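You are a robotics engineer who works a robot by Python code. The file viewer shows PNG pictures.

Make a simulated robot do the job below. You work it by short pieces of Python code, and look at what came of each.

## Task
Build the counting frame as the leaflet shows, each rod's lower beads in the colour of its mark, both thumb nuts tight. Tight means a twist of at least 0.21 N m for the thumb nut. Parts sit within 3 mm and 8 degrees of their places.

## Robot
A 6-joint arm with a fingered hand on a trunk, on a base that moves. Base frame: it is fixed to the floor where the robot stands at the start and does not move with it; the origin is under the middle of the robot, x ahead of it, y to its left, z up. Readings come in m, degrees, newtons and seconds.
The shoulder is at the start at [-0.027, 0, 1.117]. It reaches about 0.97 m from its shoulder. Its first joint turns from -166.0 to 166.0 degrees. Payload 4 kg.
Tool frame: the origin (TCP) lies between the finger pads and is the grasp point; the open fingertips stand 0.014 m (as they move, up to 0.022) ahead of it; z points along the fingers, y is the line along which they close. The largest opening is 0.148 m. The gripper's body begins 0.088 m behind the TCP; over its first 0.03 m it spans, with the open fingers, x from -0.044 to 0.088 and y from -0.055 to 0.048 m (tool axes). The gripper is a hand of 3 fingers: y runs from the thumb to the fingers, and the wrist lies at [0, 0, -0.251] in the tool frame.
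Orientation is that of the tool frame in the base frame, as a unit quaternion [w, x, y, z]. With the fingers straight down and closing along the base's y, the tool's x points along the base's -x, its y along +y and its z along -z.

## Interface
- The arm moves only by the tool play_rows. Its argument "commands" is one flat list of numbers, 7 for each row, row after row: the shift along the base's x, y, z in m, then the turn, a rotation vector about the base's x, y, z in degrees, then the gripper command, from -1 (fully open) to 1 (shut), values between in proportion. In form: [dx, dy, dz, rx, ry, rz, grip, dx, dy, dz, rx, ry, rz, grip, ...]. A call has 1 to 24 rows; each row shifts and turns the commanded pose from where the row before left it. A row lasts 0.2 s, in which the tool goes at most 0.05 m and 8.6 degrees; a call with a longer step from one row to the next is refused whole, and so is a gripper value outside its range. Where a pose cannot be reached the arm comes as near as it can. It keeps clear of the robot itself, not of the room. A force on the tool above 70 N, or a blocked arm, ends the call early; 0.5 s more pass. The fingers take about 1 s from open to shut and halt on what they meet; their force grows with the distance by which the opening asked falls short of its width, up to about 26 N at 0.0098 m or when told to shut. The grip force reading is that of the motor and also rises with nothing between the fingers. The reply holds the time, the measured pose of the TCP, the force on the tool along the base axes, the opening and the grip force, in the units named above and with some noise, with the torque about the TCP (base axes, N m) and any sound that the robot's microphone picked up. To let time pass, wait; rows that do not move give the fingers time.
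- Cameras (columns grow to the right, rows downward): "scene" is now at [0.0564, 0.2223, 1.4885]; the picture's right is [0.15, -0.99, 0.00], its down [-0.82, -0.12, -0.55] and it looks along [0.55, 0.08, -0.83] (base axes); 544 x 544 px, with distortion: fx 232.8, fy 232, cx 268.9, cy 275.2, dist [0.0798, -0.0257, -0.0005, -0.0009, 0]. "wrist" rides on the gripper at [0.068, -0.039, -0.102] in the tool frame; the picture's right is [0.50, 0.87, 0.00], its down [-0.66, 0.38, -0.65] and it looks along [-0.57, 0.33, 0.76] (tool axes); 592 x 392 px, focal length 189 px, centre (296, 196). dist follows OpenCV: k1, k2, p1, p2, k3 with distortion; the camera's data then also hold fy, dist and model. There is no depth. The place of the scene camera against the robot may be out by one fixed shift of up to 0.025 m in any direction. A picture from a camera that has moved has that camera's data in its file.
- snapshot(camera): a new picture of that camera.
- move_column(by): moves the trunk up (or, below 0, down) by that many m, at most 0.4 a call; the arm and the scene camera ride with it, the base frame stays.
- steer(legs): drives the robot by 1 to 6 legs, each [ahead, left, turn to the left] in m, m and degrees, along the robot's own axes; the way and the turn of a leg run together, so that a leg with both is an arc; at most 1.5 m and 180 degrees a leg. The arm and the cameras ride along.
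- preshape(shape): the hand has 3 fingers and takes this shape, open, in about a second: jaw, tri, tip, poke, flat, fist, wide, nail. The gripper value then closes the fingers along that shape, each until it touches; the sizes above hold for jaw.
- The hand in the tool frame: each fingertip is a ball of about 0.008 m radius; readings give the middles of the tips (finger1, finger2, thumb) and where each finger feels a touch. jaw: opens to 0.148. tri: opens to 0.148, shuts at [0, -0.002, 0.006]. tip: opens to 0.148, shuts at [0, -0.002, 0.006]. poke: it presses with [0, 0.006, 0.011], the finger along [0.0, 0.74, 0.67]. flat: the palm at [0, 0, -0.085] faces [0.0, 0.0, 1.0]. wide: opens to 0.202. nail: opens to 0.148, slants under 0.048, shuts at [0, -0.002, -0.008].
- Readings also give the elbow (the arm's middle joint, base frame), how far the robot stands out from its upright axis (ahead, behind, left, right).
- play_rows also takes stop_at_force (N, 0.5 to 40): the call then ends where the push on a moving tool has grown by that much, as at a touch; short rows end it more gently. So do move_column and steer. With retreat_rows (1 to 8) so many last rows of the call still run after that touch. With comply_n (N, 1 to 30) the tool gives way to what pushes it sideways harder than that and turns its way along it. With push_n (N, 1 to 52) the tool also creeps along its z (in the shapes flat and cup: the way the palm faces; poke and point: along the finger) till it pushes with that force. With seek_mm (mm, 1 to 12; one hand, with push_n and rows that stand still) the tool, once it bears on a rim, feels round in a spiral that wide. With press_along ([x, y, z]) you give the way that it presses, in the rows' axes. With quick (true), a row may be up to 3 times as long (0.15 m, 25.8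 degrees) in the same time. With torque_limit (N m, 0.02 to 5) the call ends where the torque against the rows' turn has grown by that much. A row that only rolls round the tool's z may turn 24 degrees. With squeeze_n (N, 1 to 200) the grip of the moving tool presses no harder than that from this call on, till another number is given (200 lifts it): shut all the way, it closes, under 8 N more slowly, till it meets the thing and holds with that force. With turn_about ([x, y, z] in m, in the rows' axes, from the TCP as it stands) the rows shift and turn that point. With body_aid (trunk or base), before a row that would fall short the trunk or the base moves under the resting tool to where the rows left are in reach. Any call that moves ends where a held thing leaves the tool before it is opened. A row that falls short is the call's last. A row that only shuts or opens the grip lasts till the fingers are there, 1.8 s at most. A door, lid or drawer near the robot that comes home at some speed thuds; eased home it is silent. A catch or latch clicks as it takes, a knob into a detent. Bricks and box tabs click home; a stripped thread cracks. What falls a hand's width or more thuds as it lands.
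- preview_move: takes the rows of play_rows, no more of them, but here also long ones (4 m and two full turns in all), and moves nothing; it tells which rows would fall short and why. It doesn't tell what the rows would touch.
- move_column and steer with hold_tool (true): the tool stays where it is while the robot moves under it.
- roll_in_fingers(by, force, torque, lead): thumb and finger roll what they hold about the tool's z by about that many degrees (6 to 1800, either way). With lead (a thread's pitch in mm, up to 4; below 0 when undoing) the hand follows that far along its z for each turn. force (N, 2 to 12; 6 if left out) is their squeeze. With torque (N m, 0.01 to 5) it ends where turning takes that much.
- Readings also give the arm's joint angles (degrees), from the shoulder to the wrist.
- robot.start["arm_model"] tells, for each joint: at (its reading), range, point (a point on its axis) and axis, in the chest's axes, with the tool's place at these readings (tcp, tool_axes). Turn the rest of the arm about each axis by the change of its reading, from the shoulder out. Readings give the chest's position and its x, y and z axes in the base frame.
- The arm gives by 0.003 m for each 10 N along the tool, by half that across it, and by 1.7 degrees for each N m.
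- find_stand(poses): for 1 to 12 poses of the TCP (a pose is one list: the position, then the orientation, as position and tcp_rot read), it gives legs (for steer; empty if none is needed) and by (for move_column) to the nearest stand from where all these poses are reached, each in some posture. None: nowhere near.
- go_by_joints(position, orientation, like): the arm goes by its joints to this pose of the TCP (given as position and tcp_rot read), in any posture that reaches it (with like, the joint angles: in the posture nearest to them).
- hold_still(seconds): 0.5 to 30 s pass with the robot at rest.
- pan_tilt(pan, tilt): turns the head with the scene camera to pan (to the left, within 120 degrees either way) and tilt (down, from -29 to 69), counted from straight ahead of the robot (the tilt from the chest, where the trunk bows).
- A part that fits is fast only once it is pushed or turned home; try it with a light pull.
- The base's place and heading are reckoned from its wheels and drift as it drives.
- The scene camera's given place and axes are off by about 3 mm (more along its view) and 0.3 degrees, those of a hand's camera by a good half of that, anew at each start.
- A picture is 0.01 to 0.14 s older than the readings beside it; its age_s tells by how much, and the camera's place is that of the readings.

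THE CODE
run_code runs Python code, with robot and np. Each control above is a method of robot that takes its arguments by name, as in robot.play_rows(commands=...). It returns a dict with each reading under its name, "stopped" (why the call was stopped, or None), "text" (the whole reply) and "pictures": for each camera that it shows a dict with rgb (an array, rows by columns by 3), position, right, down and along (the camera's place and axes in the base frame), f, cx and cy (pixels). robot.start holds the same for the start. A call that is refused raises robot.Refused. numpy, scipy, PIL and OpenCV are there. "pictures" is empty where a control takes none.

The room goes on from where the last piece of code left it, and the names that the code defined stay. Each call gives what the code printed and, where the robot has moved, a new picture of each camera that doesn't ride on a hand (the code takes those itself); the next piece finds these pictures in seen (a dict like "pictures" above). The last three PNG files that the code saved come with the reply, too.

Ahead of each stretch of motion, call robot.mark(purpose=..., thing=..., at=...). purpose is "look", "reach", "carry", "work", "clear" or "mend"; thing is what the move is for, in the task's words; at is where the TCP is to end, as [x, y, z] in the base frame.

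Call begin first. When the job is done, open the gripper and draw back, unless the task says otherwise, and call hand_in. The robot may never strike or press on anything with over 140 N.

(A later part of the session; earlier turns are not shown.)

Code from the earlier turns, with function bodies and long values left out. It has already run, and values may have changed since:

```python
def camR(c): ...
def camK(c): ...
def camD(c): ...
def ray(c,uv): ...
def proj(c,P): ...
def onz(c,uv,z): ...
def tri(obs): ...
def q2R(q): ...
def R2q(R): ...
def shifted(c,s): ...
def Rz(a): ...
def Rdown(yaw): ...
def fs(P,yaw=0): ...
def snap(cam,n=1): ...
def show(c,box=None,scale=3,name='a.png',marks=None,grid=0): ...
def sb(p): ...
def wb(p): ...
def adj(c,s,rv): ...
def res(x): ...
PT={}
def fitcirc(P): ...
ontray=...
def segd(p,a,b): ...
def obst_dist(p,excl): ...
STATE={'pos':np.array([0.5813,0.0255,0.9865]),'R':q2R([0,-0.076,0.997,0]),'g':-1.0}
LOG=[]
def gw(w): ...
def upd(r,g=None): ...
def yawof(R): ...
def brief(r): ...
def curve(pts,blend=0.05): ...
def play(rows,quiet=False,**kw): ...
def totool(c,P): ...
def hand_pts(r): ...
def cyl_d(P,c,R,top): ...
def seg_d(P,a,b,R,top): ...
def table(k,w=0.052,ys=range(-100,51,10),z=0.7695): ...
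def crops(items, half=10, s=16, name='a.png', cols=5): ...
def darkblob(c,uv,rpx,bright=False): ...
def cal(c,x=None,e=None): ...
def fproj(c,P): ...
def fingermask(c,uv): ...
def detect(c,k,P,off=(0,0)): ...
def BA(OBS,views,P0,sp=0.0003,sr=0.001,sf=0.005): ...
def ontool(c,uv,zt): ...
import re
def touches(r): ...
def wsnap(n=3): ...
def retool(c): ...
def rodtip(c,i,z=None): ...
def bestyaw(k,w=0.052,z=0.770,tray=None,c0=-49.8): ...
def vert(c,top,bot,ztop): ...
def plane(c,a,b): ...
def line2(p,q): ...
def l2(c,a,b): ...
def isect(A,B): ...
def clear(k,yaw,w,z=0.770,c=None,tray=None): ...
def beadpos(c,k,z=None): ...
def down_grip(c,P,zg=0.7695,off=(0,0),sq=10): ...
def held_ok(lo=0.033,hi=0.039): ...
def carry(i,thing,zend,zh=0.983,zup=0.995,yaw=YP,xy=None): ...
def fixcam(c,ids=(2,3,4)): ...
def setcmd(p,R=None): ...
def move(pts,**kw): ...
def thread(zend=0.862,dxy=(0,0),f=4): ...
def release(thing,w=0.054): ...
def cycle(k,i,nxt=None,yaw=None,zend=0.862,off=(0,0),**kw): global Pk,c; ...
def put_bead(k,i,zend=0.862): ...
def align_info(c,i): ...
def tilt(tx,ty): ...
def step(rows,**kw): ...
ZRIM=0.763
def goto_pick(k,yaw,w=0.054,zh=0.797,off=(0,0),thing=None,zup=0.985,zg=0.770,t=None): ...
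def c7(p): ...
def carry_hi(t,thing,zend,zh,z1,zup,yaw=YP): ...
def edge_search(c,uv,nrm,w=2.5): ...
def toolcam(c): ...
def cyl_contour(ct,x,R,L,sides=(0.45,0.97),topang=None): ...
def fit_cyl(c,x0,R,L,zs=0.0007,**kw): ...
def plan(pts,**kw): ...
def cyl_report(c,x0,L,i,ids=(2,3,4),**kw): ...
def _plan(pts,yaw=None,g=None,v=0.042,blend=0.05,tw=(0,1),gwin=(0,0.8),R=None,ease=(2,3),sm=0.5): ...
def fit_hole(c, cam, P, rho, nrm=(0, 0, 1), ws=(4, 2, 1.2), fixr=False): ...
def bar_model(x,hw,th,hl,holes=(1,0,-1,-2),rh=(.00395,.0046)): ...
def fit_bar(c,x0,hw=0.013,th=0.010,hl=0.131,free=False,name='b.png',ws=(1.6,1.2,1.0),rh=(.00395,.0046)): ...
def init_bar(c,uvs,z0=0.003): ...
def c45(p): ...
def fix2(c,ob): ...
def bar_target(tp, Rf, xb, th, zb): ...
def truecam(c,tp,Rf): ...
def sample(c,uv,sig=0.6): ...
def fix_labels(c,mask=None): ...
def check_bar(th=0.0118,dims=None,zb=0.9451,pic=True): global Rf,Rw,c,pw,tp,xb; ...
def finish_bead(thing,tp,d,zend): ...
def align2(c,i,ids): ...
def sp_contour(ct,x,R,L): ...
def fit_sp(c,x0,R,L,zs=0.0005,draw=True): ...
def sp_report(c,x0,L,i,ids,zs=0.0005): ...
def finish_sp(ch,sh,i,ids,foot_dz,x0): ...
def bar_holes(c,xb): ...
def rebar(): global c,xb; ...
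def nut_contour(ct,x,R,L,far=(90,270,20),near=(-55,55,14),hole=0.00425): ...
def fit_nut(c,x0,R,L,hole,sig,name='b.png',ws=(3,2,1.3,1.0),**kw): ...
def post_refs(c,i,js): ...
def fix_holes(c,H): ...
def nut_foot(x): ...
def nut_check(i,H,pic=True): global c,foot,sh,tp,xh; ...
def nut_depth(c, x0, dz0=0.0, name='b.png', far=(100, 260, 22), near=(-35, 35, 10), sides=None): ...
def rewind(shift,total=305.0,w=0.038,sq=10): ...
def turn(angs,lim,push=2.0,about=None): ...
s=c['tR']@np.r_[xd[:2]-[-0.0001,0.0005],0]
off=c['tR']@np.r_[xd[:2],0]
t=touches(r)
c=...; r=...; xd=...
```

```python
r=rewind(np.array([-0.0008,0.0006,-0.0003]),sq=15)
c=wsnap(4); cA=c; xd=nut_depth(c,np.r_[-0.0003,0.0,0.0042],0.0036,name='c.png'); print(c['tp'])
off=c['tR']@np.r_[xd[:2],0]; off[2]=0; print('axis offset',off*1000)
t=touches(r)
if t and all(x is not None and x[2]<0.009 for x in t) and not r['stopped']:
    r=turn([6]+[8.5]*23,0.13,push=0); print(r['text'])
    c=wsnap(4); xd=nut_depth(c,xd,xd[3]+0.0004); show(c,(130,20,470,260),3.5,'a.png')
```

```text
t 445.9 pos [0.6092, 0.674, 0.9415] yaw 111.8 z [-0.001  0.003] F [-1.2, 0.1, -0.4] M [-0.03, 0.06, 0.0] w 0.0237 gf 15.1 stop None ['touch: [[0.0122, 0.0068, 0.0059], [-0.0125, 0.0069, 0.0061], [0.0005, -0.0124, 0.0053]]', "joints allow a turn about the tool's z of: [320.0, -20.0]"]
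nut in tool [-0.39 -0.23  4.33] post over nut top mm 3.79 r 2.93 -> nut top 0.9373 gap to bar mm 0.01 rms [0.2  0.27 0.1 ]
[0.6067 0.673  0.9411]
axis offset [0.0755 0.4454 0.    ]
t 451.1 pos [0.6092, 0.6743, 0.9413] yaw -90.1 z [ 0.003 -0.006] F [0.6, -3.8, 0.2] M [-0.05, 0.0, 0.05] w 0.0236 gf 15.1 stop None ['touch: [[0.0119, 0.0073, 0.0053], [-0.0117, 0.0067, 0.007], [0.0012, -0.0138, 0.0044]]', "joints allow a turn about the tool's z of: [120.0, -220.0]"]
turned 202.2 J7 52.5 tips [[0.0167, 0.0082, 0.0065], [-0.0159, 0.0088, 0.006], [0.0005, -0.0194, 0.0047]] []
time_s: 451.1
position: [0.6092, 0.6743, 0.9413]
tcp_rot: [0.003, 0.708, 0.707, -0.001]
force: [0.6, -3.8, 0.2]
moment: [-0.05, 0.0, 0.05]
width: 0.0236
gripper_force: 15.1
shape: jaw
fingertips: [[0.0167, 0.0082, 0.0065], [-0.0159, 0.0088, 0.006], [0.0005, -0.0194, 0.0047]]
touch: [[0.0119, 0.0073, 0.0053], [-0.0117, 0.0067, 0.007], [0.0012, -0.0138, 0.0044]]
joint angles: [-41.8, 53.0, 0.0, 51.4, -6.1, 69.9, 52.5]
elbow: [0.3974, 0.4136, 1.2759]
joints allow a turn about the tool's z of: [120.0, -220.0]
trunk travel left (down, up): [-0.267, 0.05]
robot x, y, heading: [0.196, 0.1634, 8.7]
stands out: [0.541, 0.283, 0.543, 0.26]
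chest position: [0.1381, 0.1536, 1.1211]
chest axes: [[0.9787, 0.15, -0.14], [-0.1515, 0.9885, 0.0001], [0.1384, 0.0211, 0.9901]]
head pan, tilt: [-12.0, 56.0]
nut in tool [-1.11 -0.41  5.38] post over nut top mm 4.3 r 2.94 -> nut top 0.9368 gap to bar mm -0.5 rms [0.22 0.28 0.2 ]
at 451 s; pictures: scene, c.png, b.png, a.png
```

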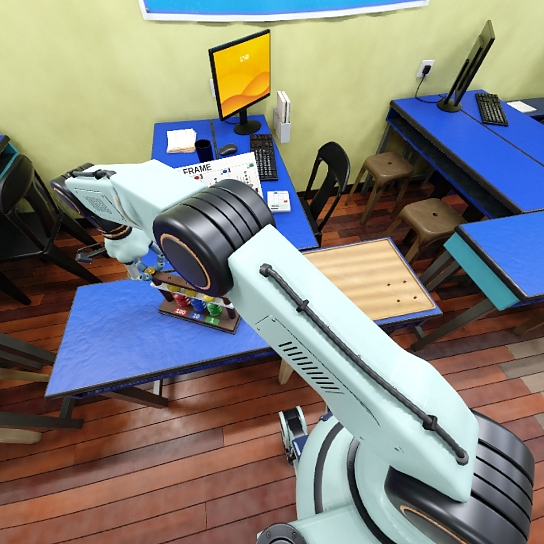

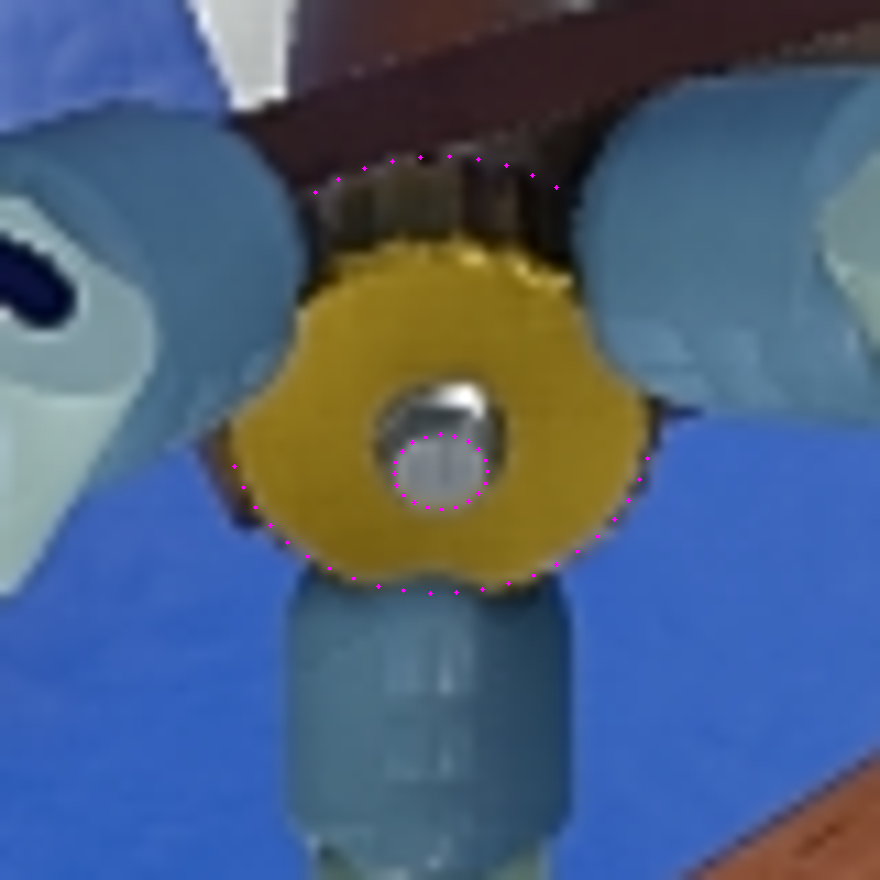

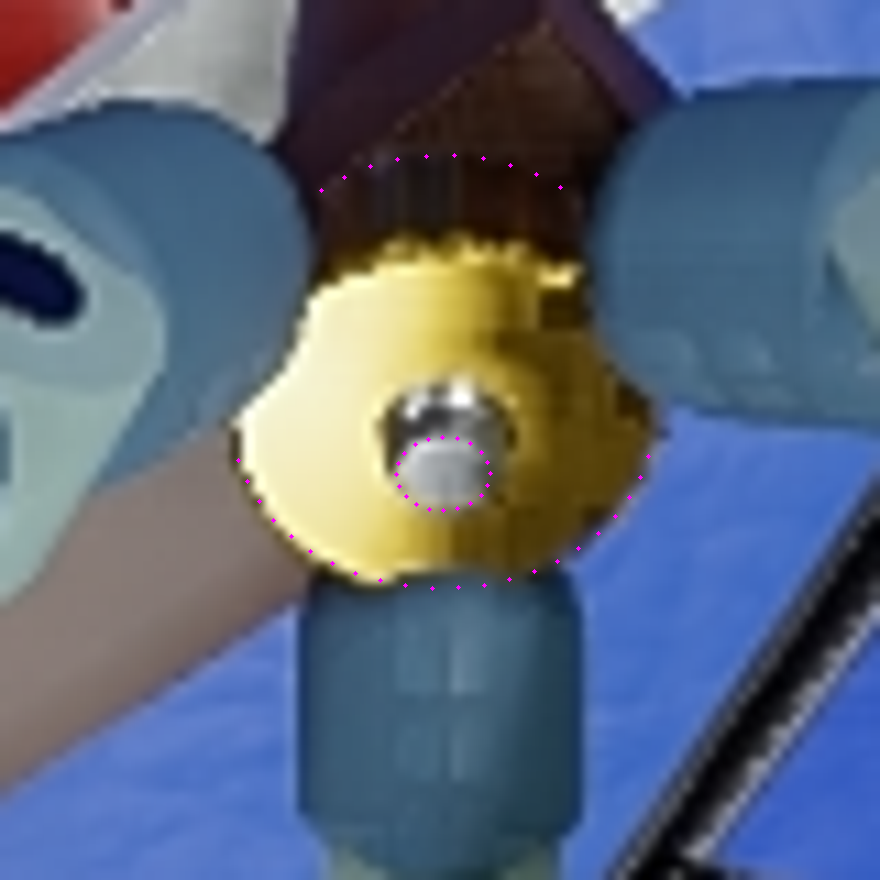

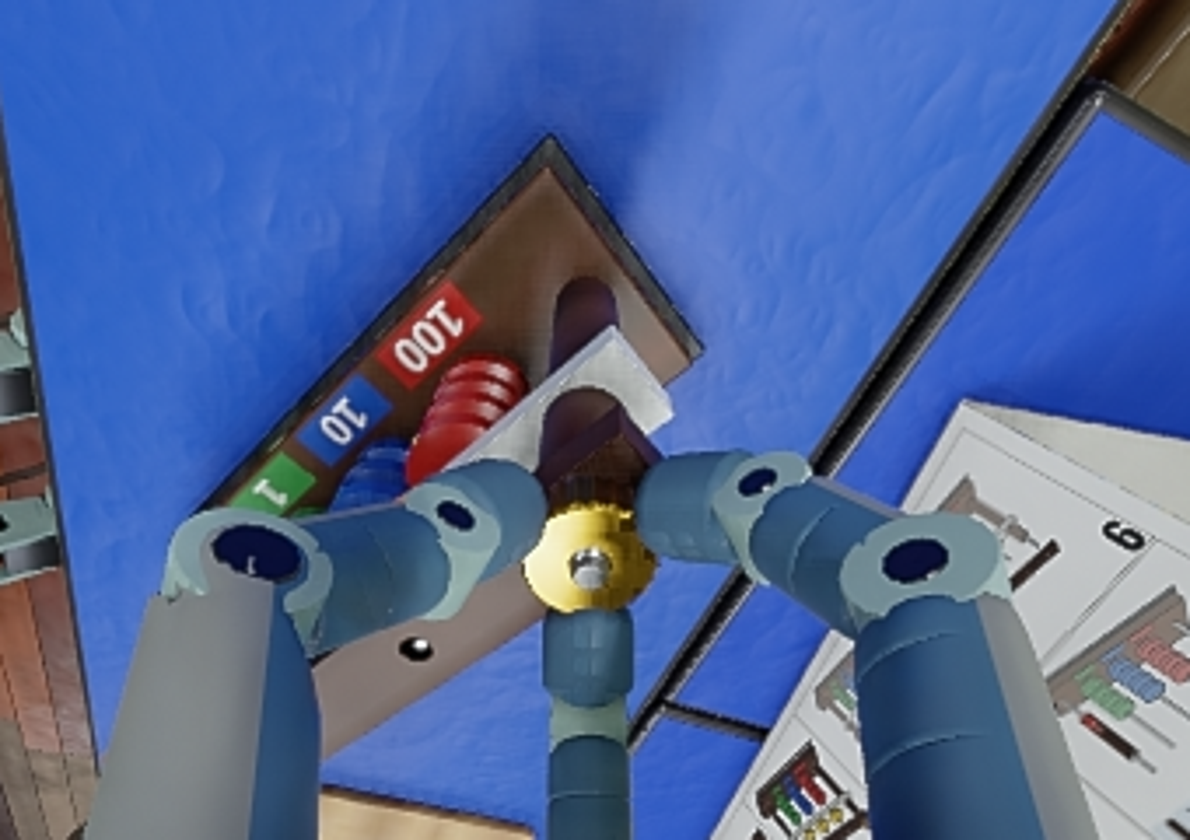

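```python
r=turn([5]+[7.5]*13+[4],0.13,push=0); print(r['moment'],r['stopped'])
c=wsnap(4); xd=nut_depth(c,xd,xd[3]+0.0003); show(c,(130,20,470,260),3.5,'a.png')
```

```text
t 454.6 pos [0.608, 0.6737, 0.9416] yaw 178.1 z [-0.004 -0.004] F [-2.1, -1.3, -0.6] M [0.0, 0.01, 0.12] w 0.0231 gf 14.9 stop stopped in row 14: the torque grew by the amount asked; the commanded pose is now the measured one ['touch: [[0.0125, 0.0055, 0.0056], [-0.0103, 0.0069, 0.0056], [0.001, -0.0136, 0.005]]', "joints allow a turn about the tool's z of: [20.0, -310.0]", 'stopped in row 14: the torque grew by the amount asked; the commanded pose is now the measured one']
turned 91.4 J7 143.9 tips [[0.0166, 0.0101, 0.0063], [-0.0152, 0.0102, 0.0061], [-0.0005, -0.0178, 0.005]] []
[0.0, 0.01, 0.12] stopped in row 14: the torque grew by the amount asked; the commanded pose is now the measured one
nut in tool [-0.27  0.19  5.81] post over nut top mm 4.76 r 3.07 -> nut top 0.9363 gap to bar mm -0.96 rms [0.24 0.27 0.09]
at 455 s; pictures: scene, b.png, a.png
```

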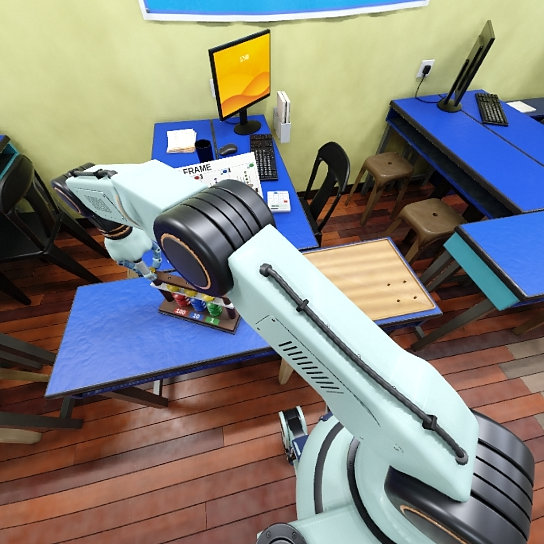

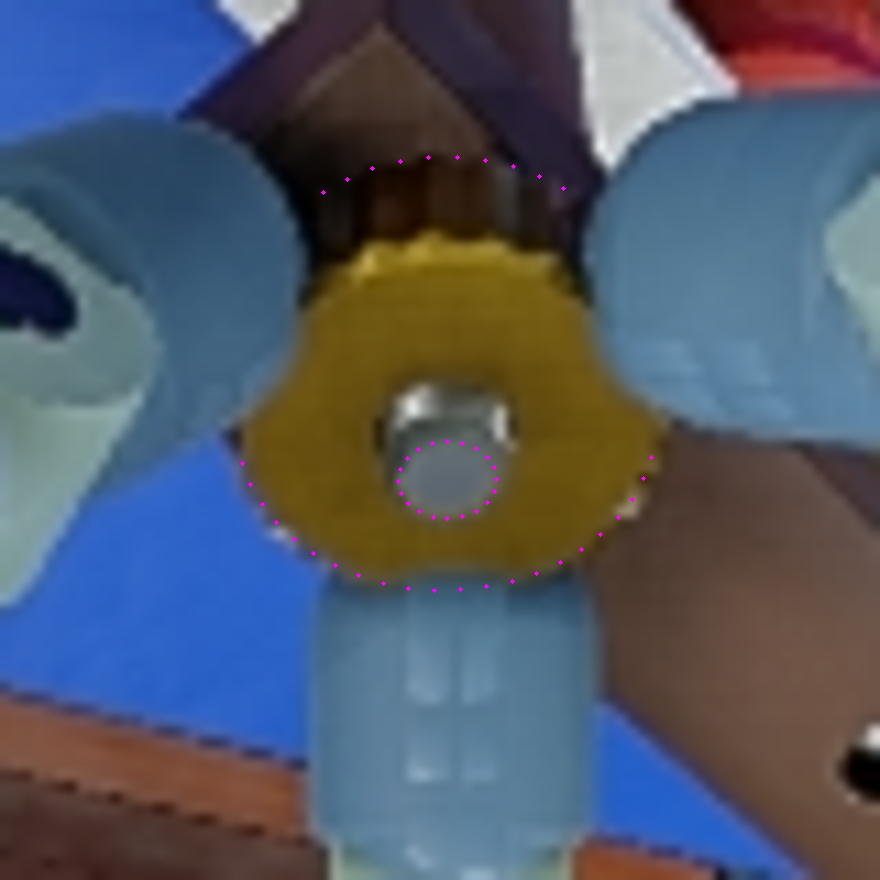

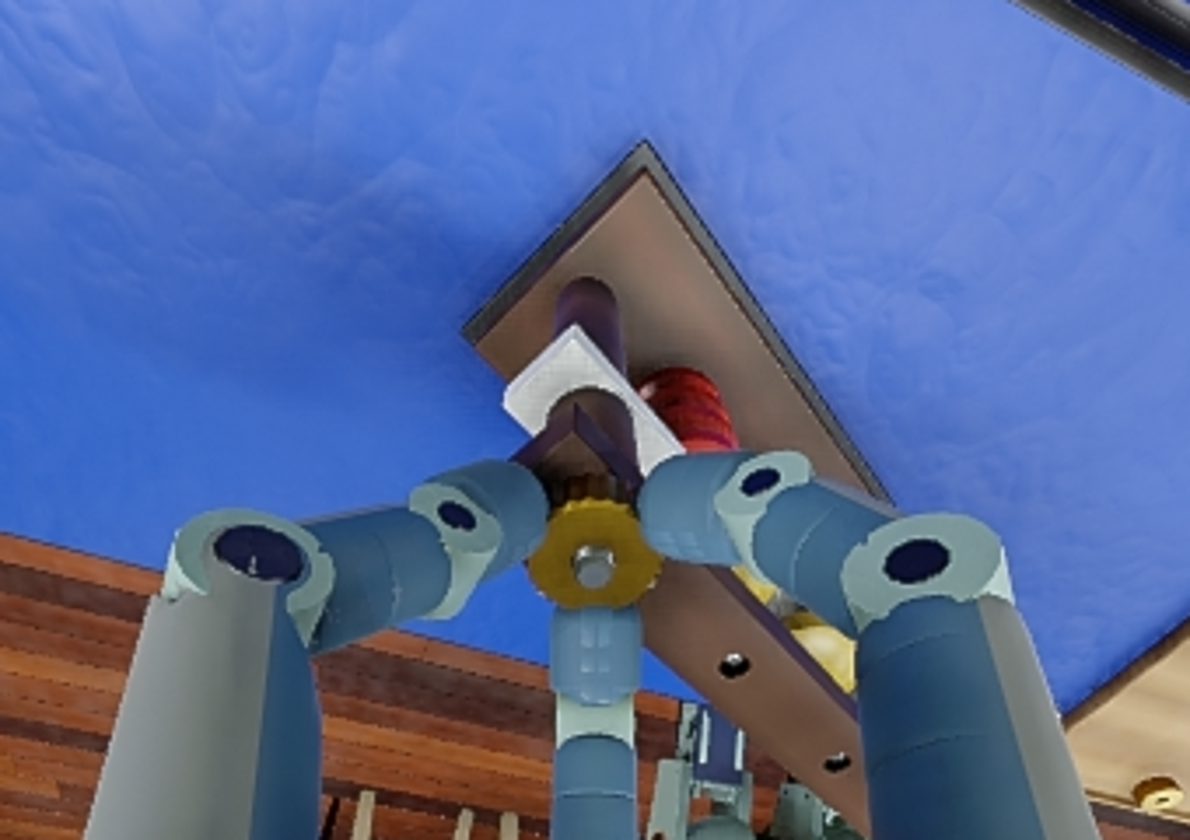

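```python
r=turn([2.0]*11,0.19,push=0); print(r['moment'],r['stopped'])
c=wsnap(4); xd=nut_depth(c,xd,xd[3]); show(c,(130,20,470,260),3.5,'a.png')
```

```text
t 458.5 pos [0.6078, 0.6733, 0.9415] yaw 156.7 z [-0.013 -0.001] F [-4.1, 0.1, 0.4] M [-0.05, 0.01, 0.27] w 0.0242 gf 15.5 stop None ['touch: [[0.0126, 0.0059, 0.0055], [-0.0112, 0.0062, 0.0065], [0.0007, -0.0137, 0.0046]]', "joints allow a turn about the tool's z of: [0.0, -330.0]"]
turned 21.2 J7 165.1 tips [[0.0175, 0.0096, 0.0067], [-0.0154, 0.0087, 0.0059], [0.0004, -0.0185, 0.0042]] []
[-0.05, 0.01, 0.27] None
nut in tool [ 0.49 -0.78  4.84] post over nut top mm 4.92 r 2.98 -> nut top 0.9362 gap to bar mm -1.12 rms [0.2  0.25 0.14]
at 458 s; pictures: scene, b.png, a.png
```

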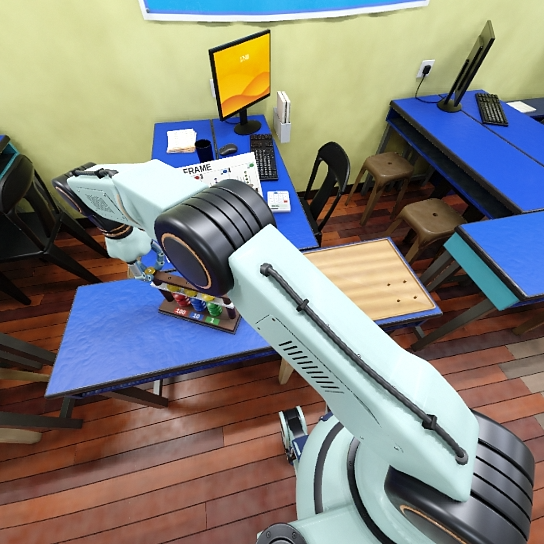

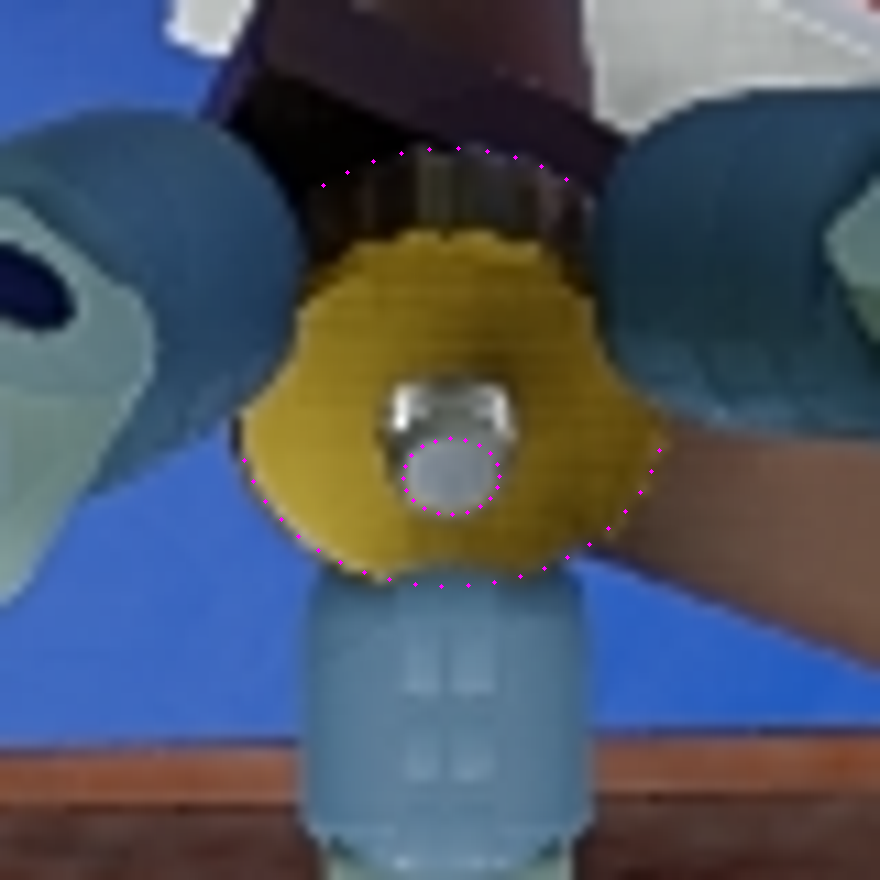

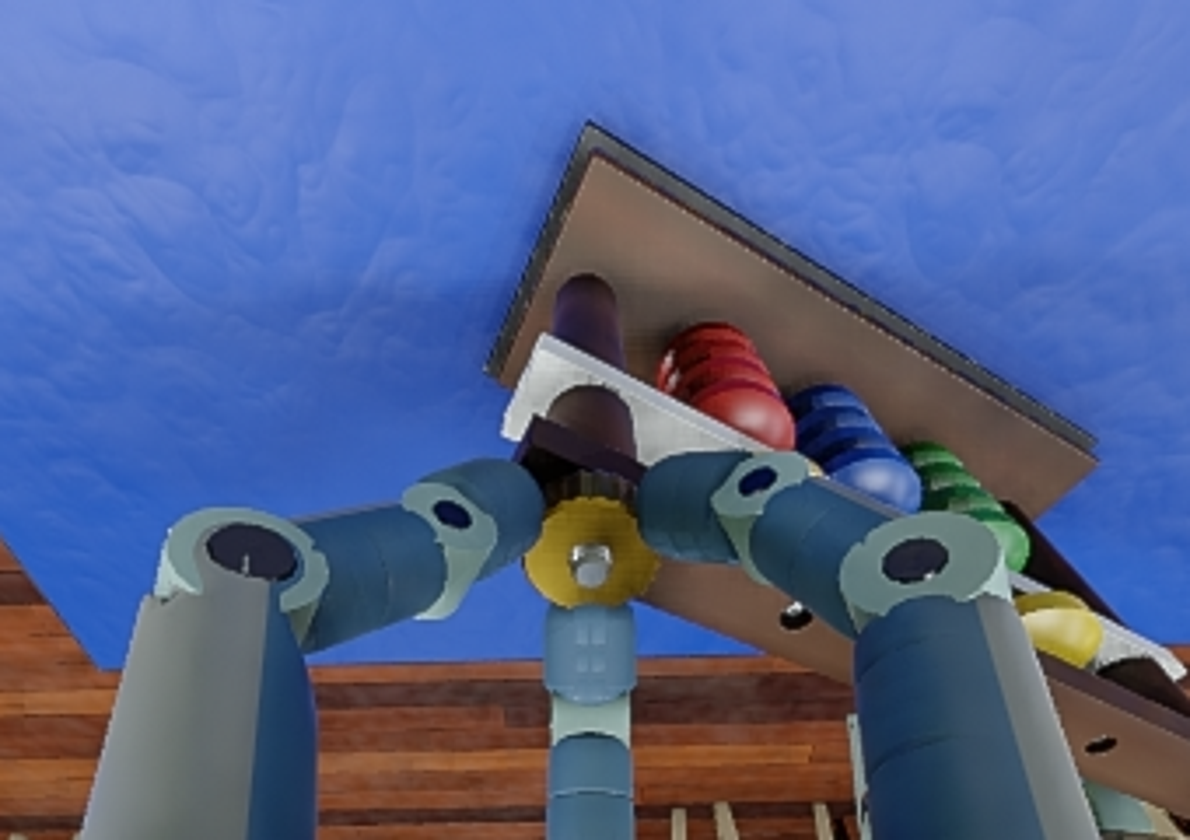

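```python
r=rewind(np.array([-0.0005,0.0,-0.0007]),total=63,sq=15)
t=touches(r)
if t and all(x is not None and x[2]<0.009 for x in t) and not r['stopped']:
    r=turn([2.5]*4+[1.6]*18,0.33,push=0); print(r['moment'],r['stopped'])
    c=wsnap(4); xd=nut_depth(c,np.r_[0,0,0.0045],xd[3]); show(c,(130,20,470,260),3.5,'a.png')
```

```text
t 461.8 pos [0.6074, 0.6745, 0.9395] yaw -141.2 z [-0.002 -0.011] F [1.4, 1.4, -0.6] M [0.0, -0.04, -0.04] w 0.0227 gf 14.9 stop None ['touch: [[0.0116, 0.0071, 0.0051], [-0.013, 0.0072, 0.004], [-0.0002, -0.0119, 0.0035]]', "joints allow a turn about the tool's z of: [70.0, -270.0]"]
t 467.4 pos [0.6073, 0.6753, 0.9395] yaw -166.4 z [-0.005 -0.005] F [1.0, 1.9, 0.7] M [0.01, -0.01, 0.28] w 0.0224 gf 15.1 stop stopped in row 16: the torque grew by the amount asked; the commanded pose is now the measured one ['touch: [[0.0121, 0.0073, 0.0051], [-0.0127, 0.0075, 0.0035], [-0.0001, -0.0115, 0.005]]', "joints allow a turn about the tool's z of: [40.0, -300.0]", 'stopped in row 16: the torque grew by the amount asked; the commanded pose is now the measured one']
turned 25.1 J7 128.5 tips [[0.0155, 0.0067, 0.0052], [-0.0148, 0.0081, 0.0042], [0.0, -0.0144, 0.0043]] []
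[0.01, -0.01, 0.28] stopped in row 16: the torque grew by the amount asked; the commanded pose is now the measured one
nut in tool [-0.4   1.38  4.19] post over nut top mm 3.75 r 3.55 -> nut top 0.9374 gap to bar mm 0.05 rms [0.3  0.22 0.34]
at 467 s; pictures: scene, b.png, a.png
```

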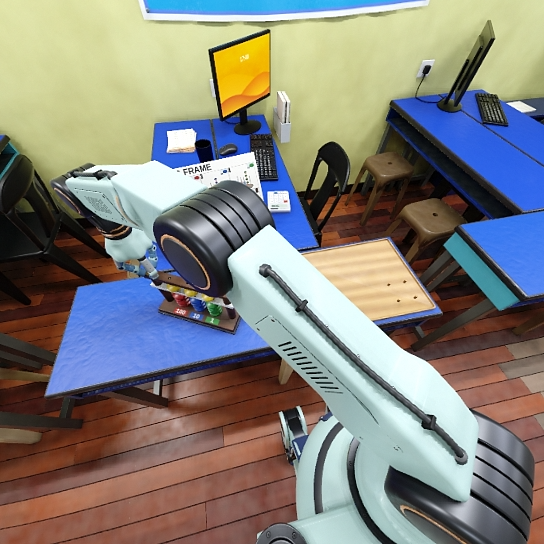

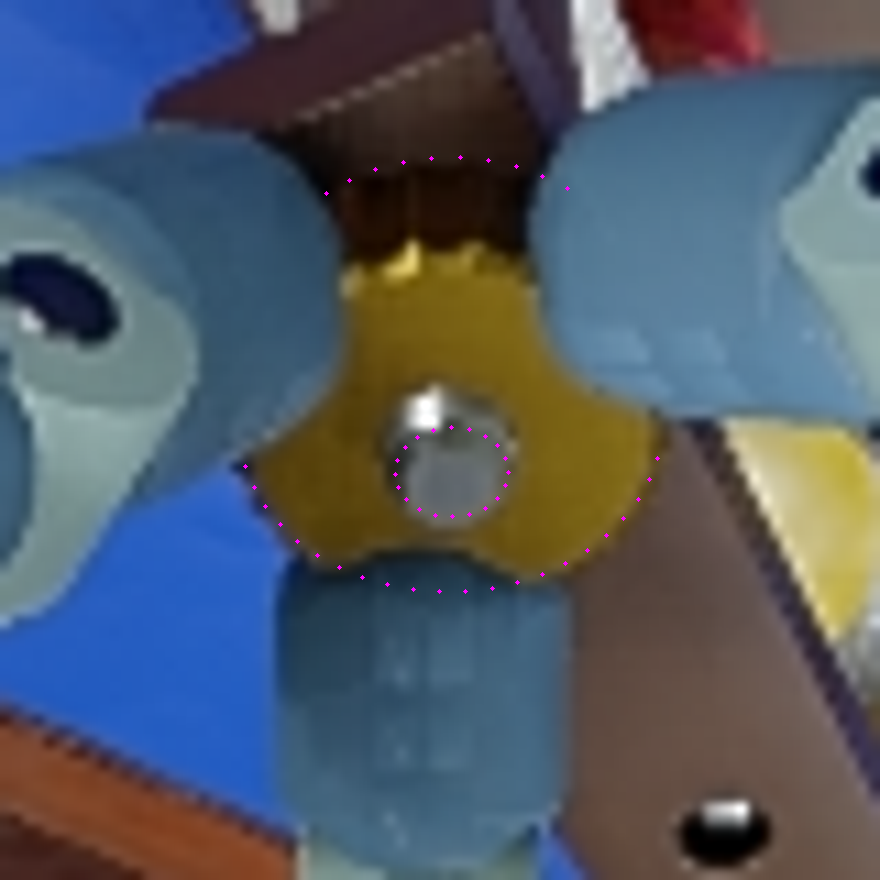

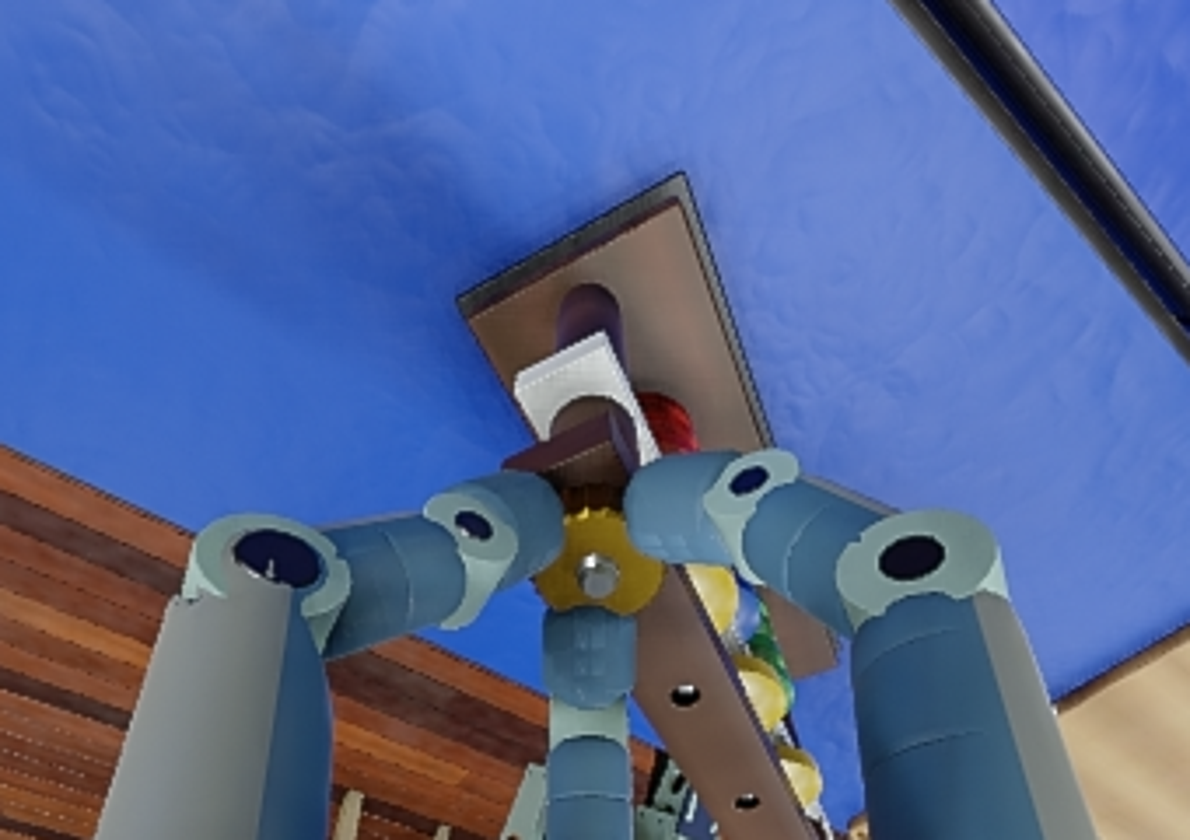

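```python
r=STATE['r']; setcmd(np.array(r['position']),q2R(r['tcp_rot']))
print([l for L in LOG[-25:] for l in L['text'].split('\n') if re.search('sound|heard|crack|click|thud',l)])
nrm=np.array([0.987,0.1607])
for w in (0.034,0.036,0.038):
    print(w,[(o,round(clear('nF',-20.75,w,z=0.7703,c=PT['nF'][:2]+nrm*o,tray=set())[0]*1000,1)) for o in (0,0.001,0.002,0.003,0.004)])
release('thumb nut',w=0.038); cn1=wsnap(4)
c,Pk=goto_pick('nF',-20.75,w=0.038,zh=0.793,zup=0.975,off=nrm*0.002)
```

```text
[]
0.034 [(0, np.float64(-1.8)), (0.001, np.float64(-1.1)), (0.002, np.float64(-0.3)), (0.003, np.float64(0.5)), (0.004, np.float64(1.4))]
0.036 [(0, np.float64(-2.2)), (0.001, np.float64(-1.5)), (0.002, np.float64(-0.7)), (0.003, np.float64(0.1)), (0.004, np.float64(0.9))]
0.038 [(0, np.float64(-2.7)), (0.001, np.float64(-1.8)), (0.002, np.float64(-1.1)), (0.003, np.float64(-0.3)), (0.004, np.float64(0.5))]
t 468.7 pos [0.6078, 0.6753, 0.9391] yaw -166.8 z [-0.006 -0.003] F [-0.1, 0.6, 1.9] M [-0.01, -0.02, 0.0] w 0.0377 gf 0.1 stop None ['mean force: [0.25, 0.59, 0.56]', 'touch: [-, [-0.0204, 0.0141, 0.0151], -]', "joints allow a turn about the tool's z of: [40.0, -300.0]"]
t 474.0 pos [0.5321, 0.2749, 0.9494] yaw -71.8 z [-0.003 -0.   ] F [0.6, 1.0, 0.0] M [-0.03, 0.02, -0.01] w 0.0389 gf 0.0 stop None ["joints allow a turn about the tool's z of: [170.0, -170.0]"]
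t 477.0 pos [0.5072, 0.1347, 0.7937] yaw -21.3 z [-0.005 -0.005] F [-0.6, 0.7, 0.2] M [-0.01, 0.02, -0.03] w 0.0389 gf 0.1 stop None ["joints allow a turn about the tool's z of: [260.0, -90.0]"]
seen None expected [0.5035 0.1344 0.7655] tool [0.5062 0.1361 0.7932]
at 477 s; pictures: scene, c.png, a.png
```

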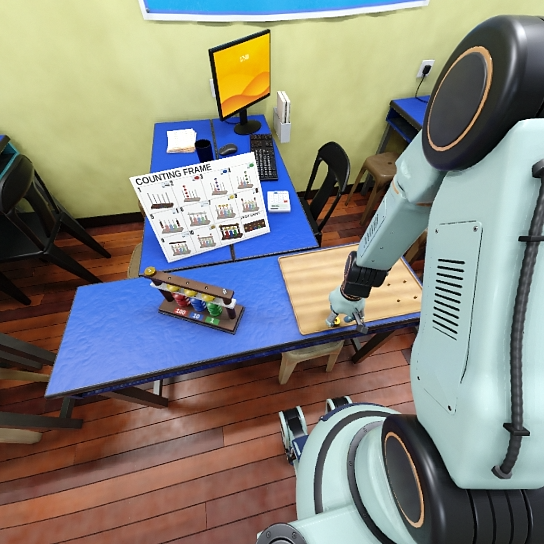

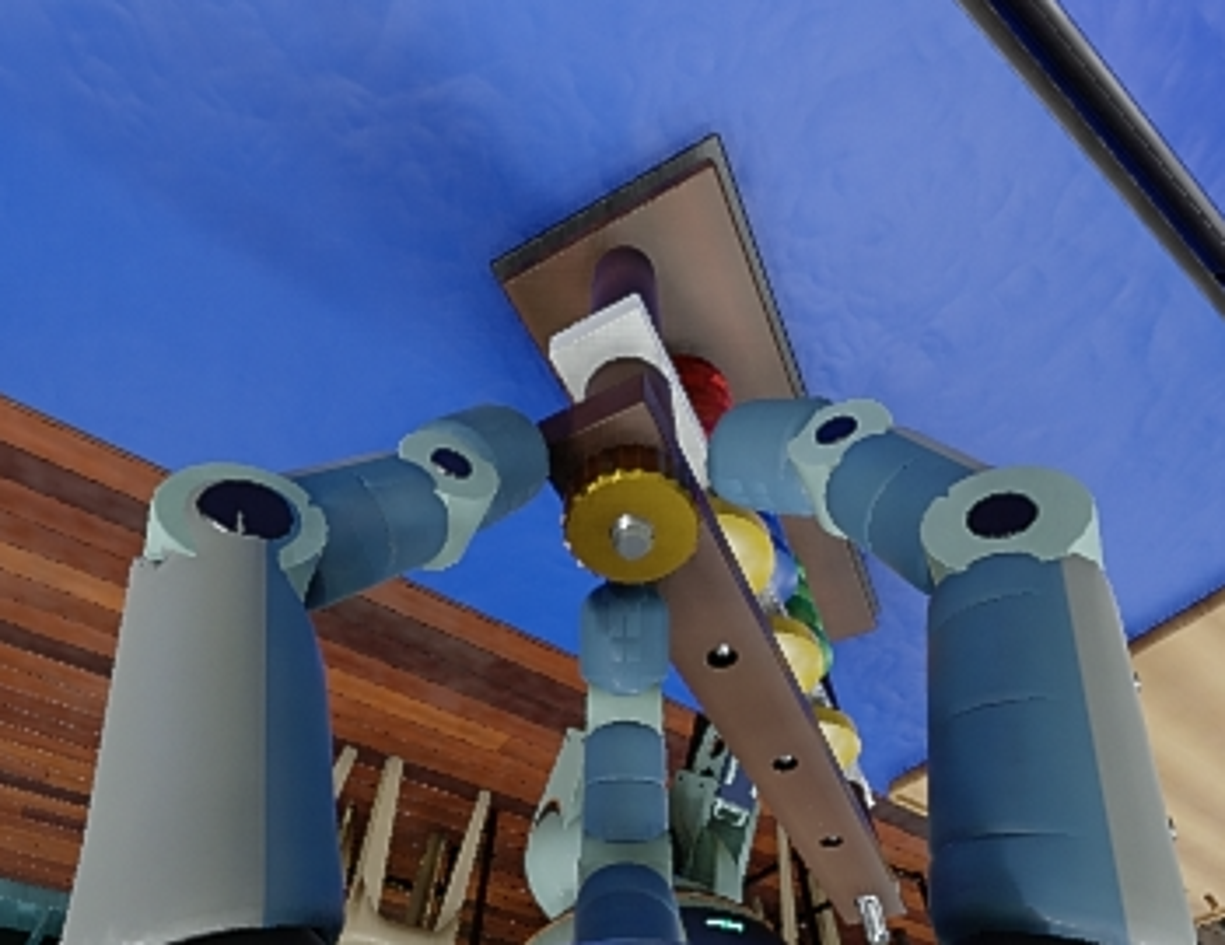

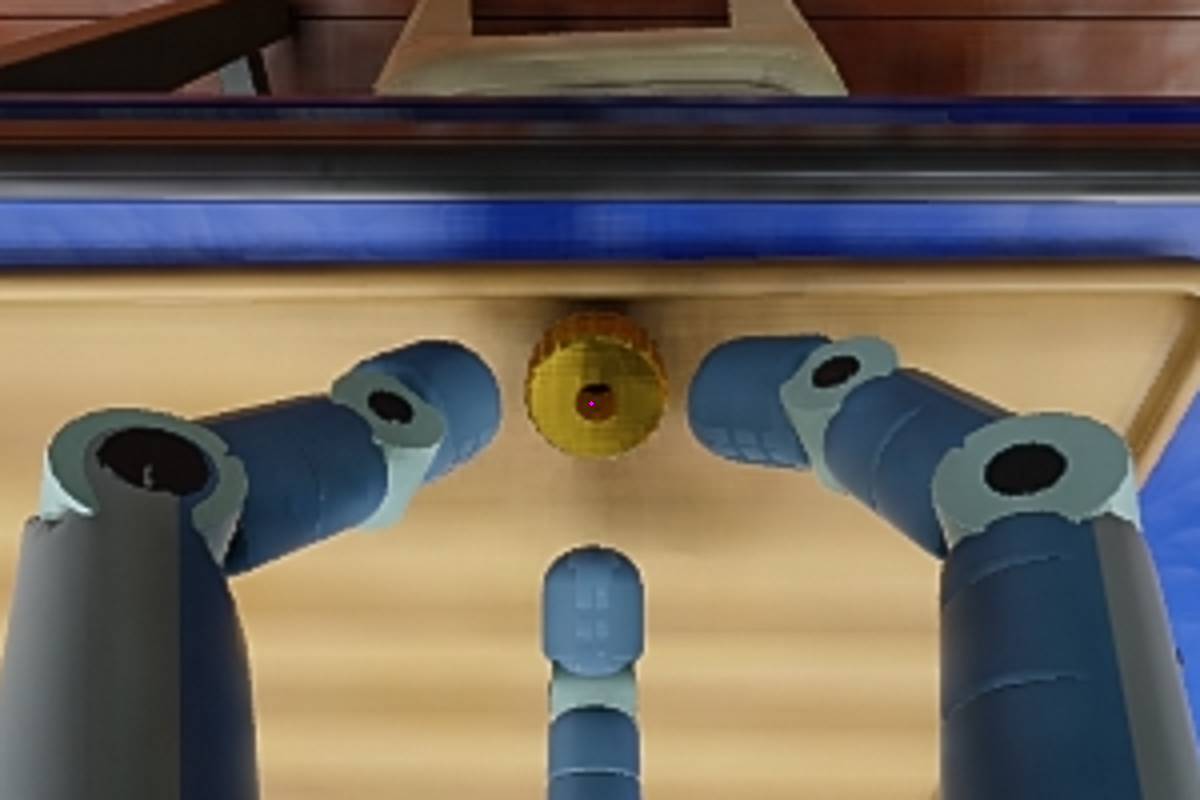

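```python
c=wsnap(6)
x0=np.r_[c['tR'].T@(np.array([0.5035,0.1350,0.766])-c['tp']),0,0]
xn=fit_nut(c,x0,0.01375,0.012,0.0042,[1,1,0.0007,1e-4,1e-4,1e-4,1e-4,1e-4]); Pn=c['tp']+c['tR']@xn[:3]; print(Pn,c['tp'],STATE['pos'])
cc=cal(c)
for v in (262,270,285,297,305):
    for z in (0.752,0.7545,0.760,0.763):
        P=onz(cc,np.array([230,60+v/4]),z); print(v,z,round((Pn[:2]-P[:2])@nrm*1000,1),end=' | ')
    print()
print(ZRIM); show(c,(200,110,400,160),6,'a.png')
```

```text
nut [ 2.66 -1.88 27.21  0.   -0.   13.74 12.02  4.14] rms [0.21 0.19 0.16] 50
[0.5029 0.1352 0.766 ] [0.5062 0.1361 0.7932] [0.5055 0.1347 0.793 ]
262 0.752 22.8 | 262 0.7545 23.7 | 262 0.76 25.7 | 262 0.763 26.8 | 
270 0.752 21.3 | 270 0.7545 22.2 | 270 0.76 24.3 | 270 0.763 25.4 | 
285 0.752 18.3 | 285 0.7545 19.3 | 285 0.76 21.5 | 285 0.763 22.7 | 
297 0.752 15.9 | 297 0.7545 17.0 | 297 0.76 19.2 | 297 0.763 20.5 | 
305 0.752 14.3 | 305 0.7545 15.4 | 305 0.76 17.7 | 305 0.763 19.0 | 
0.763
at 477 s; pictures: b.png, a.png
```

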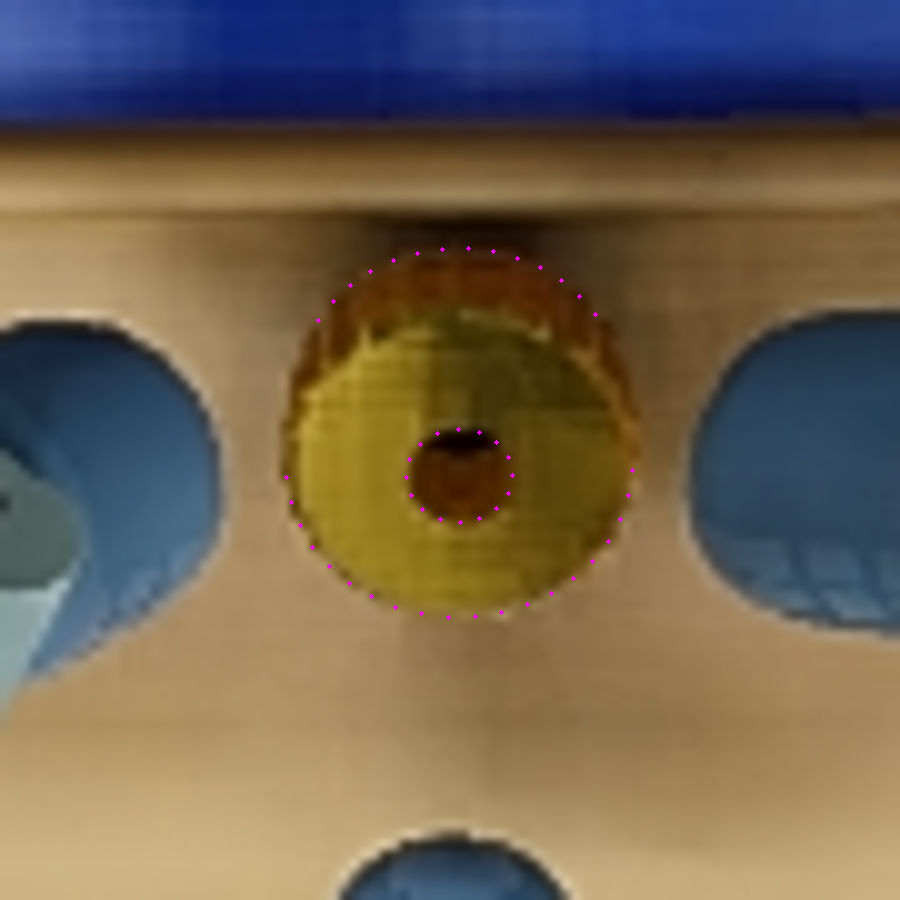

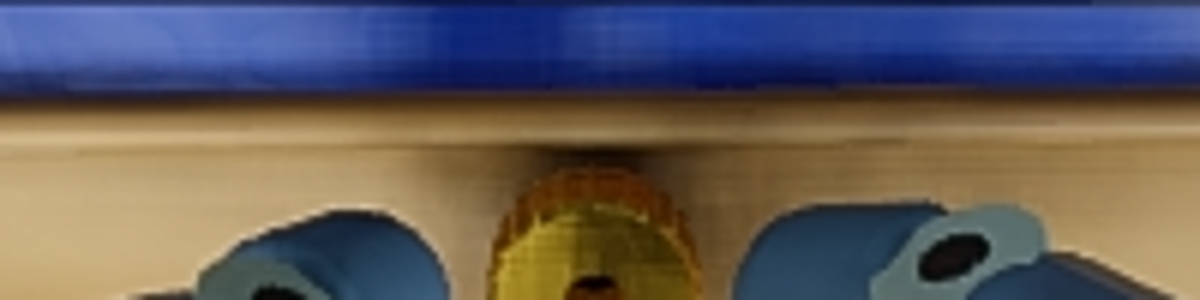

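```python
cg=down_grip(c,Pn,off=nrm*0.003)
if cg is not None and held_ok(0.019,0.030):
    ontray.discard('nF'); zgrip=cg['tp'][2]
    p=STATE['pos'].copy(); t=PT['rod5'][:2]
    robot.mark(purpose='carry',thing='thumb nut',at=[float(t[0]),float(t[1]),0.946])
    mid=np.r_[p[:2]+(t-p[:2])*0.45,1.0]; YS=112.0
    kw=dict(yaw=YS,blend=[0.06,0.10],tw=(0.1,0.97),v=0.04,ease=(2,3))
    pts=[[p[0],p[1],0.88],mid,[t[0],t[1],0.993]]
    print(len(plan(pts,**kw)))
    r=move(pts,**kw)
    ch=wsnap(6)
    show(ch,(60,20,400,260),3.5,'c.png',marks=fproj(cal(ch),[PT['rod%d'%j] for j in (1,2,3,4,5)]))
    xh=fit_nut(ch,np.r_[0,0.0,0.0042,0,0],0.0138,0.012,0.0042,[1,1,0.0007,0.02,0.02,1e-4,1e-4,1e-4],near=(-40,40,12))
    print(fitcirc(touches(STATE['r'])))
else:
    cx=wsnap(); show(cx,(100,20,500,300),3,'a.png')
```

```text
t 478.6 pos [0.5038, 0.1328, 0.7756] yaw -21.3 z [-0.003 -0.007] F [-0.8, 0.4, 4.7] M [-0.08, 0.07, -0.03] w 0.0381 gf 0.2 stop stopped in row 5: the force on the tool changed by as much as was asked; the commanded pose now lies on the row's line, as far along as the tool got ['touch: [-, -, [0.0042, -0.0292, 0.0139]]', "joints allow a turn about the tool's z of: [280.0, -80.0]", "stopped in row 5: the force on the tool changed by as much as was asked; the commanded pose now lies on the row's line, as far along as the tool got"]
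EARLY STOP
at 479 s; pictures: scene, a.png
```

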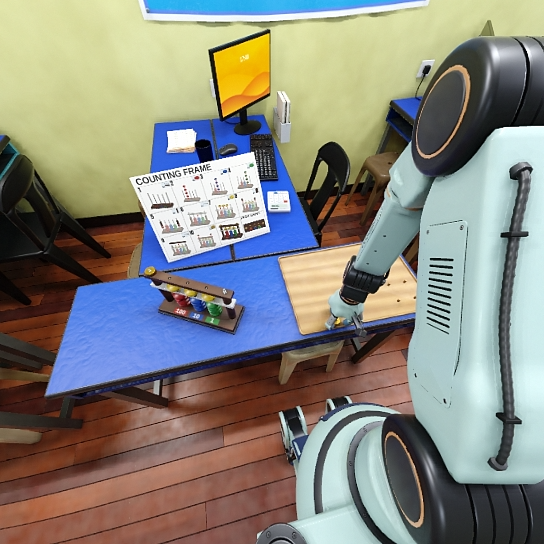

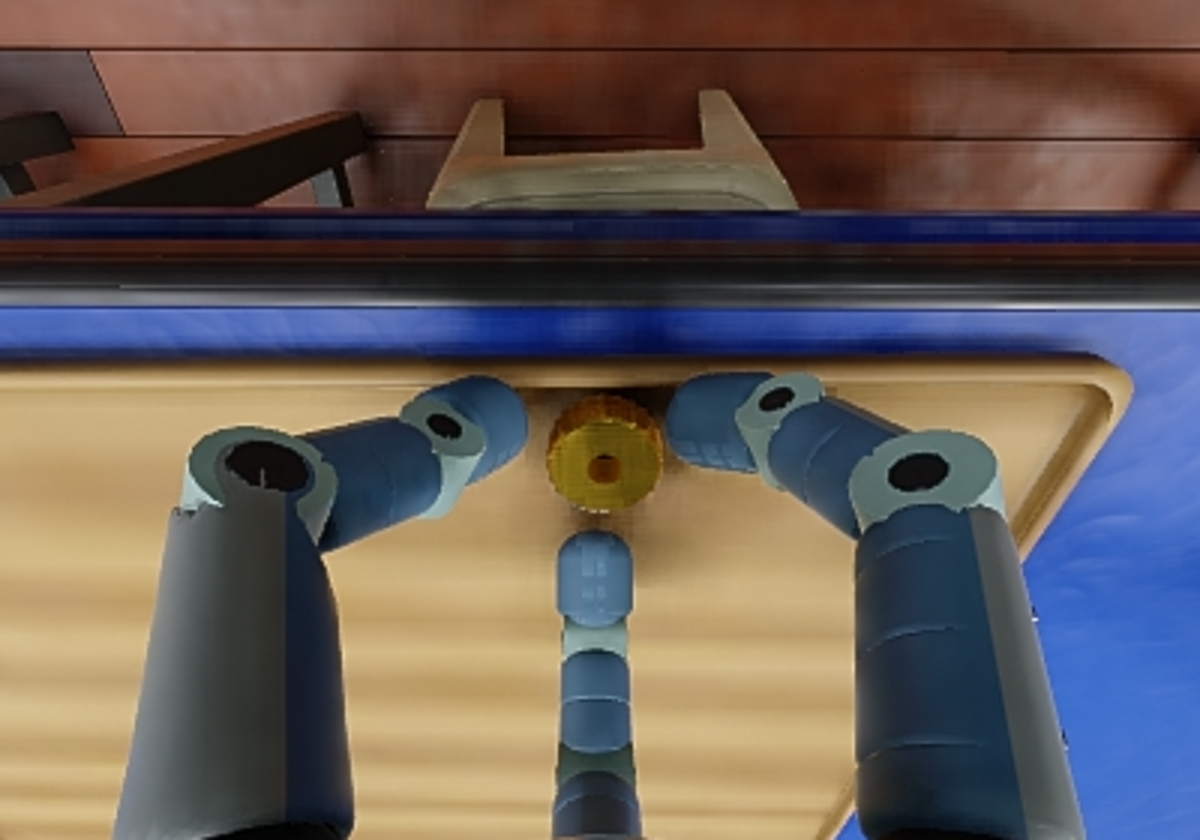

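```python
c=wsnap(4)
xn=fit_nut(c,np.r_[c['tR'].T@(Pn-c['tp']),0,0],0.01375,0.012,0.0042,[1,1,0.0007,1e-4,1e-4,1e-4,1e-4,1e-4],name='b.png'); print(c['tp']+c['tR']@xn[:3],c['tp'],STATE['pos'])
d=c['tR']@np.r_[xn[:2]-np.array([0.866,-0.5])*0.0047,0]; print('shift',d*1000)
robot.mark(purpose='mend',thing='thumb nut',at=[float(c['tp'][0]+d[0]),float(c['tp'][1]+d[1]),0.7695])
g=STATE['g']; k=0.9
dz=0.7692-STATE['pos'][2]
rows=[[0.6*k*d[0],0.6*k*d[1],0.001,0,0,0,g],[0.4*k*d[0],0.4*k*d[1],-0.001,0,0,0,g],[0,0,dz*0.4,0,0,0,g],[0,0,dz*0.35,0,0,0,g],[0,0,dz*0.25,0,0,0,g]]
r=step(rows[:2]); r=step(rows[2:],stop_at_force=2.5)
c=wsnap(4); xn=fit_nut(c,np.r_[c['tR'].T@(Pn-c['tp']),0,0],0.01375,0.012,0.0042,[1,1,0.0007,1e-4,1e-4,1e-4,1e-4,1e-4],near=(-40,40,12),name=None)
show(c,(150,80,450,280),4,'a.png')
```

```text
nut [ 1.22  0.93  9.45  0.    0.   13.75 12.04  4.14] rms [0.28 0.18 0.14] 50
[0.5016 0.1349 0.766 ] [0.5024 0.1336 0.7755] [0.5052 0.1343 0.7756]
shift [ 3.8516  2.0171 -0.0231]
t 479.5 pos [0.5102, 0.136, 0.7758] yaw -21.3 z [-0.005 -0.005] F [-0.2, -0.5, -0.2] M [-0.02, 0.02, 0.02] w 0.0373 gf 0.1 stop None ["joints allow a turn about the tool's z of: [270.0, -80.0]"]
t 480.9 pos [0.5095, 0.1338, 0.7712] yaw -21.3 z [-0.003 -0.006] F [-0.7, -0.4, -0.1] M [0.01, -0.03, -0.03] w 0.0375 gf 0.1 stop stopped in row 3: the force on the tool changed by as much as was asked; the commanded pose now lies on the row's line, as far along as the tool got ['touch: [-, [-0.0201, 0.0171, 0.0151], -]', "joints allow a turn about the tool's z of: [280.0, -80.0]", "stopped in row 3: the force on the tool changed by as much as was asked; the commanded pose now lies on the row's line, as far along as the tool got"]
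nut [ 6.01 -2.77  3.86  0.   -0.   13.69 12.03  4.26] rms [0.27 0.2  0.15] 48
at 481 s; pictures: scene, b.png, a.png
```

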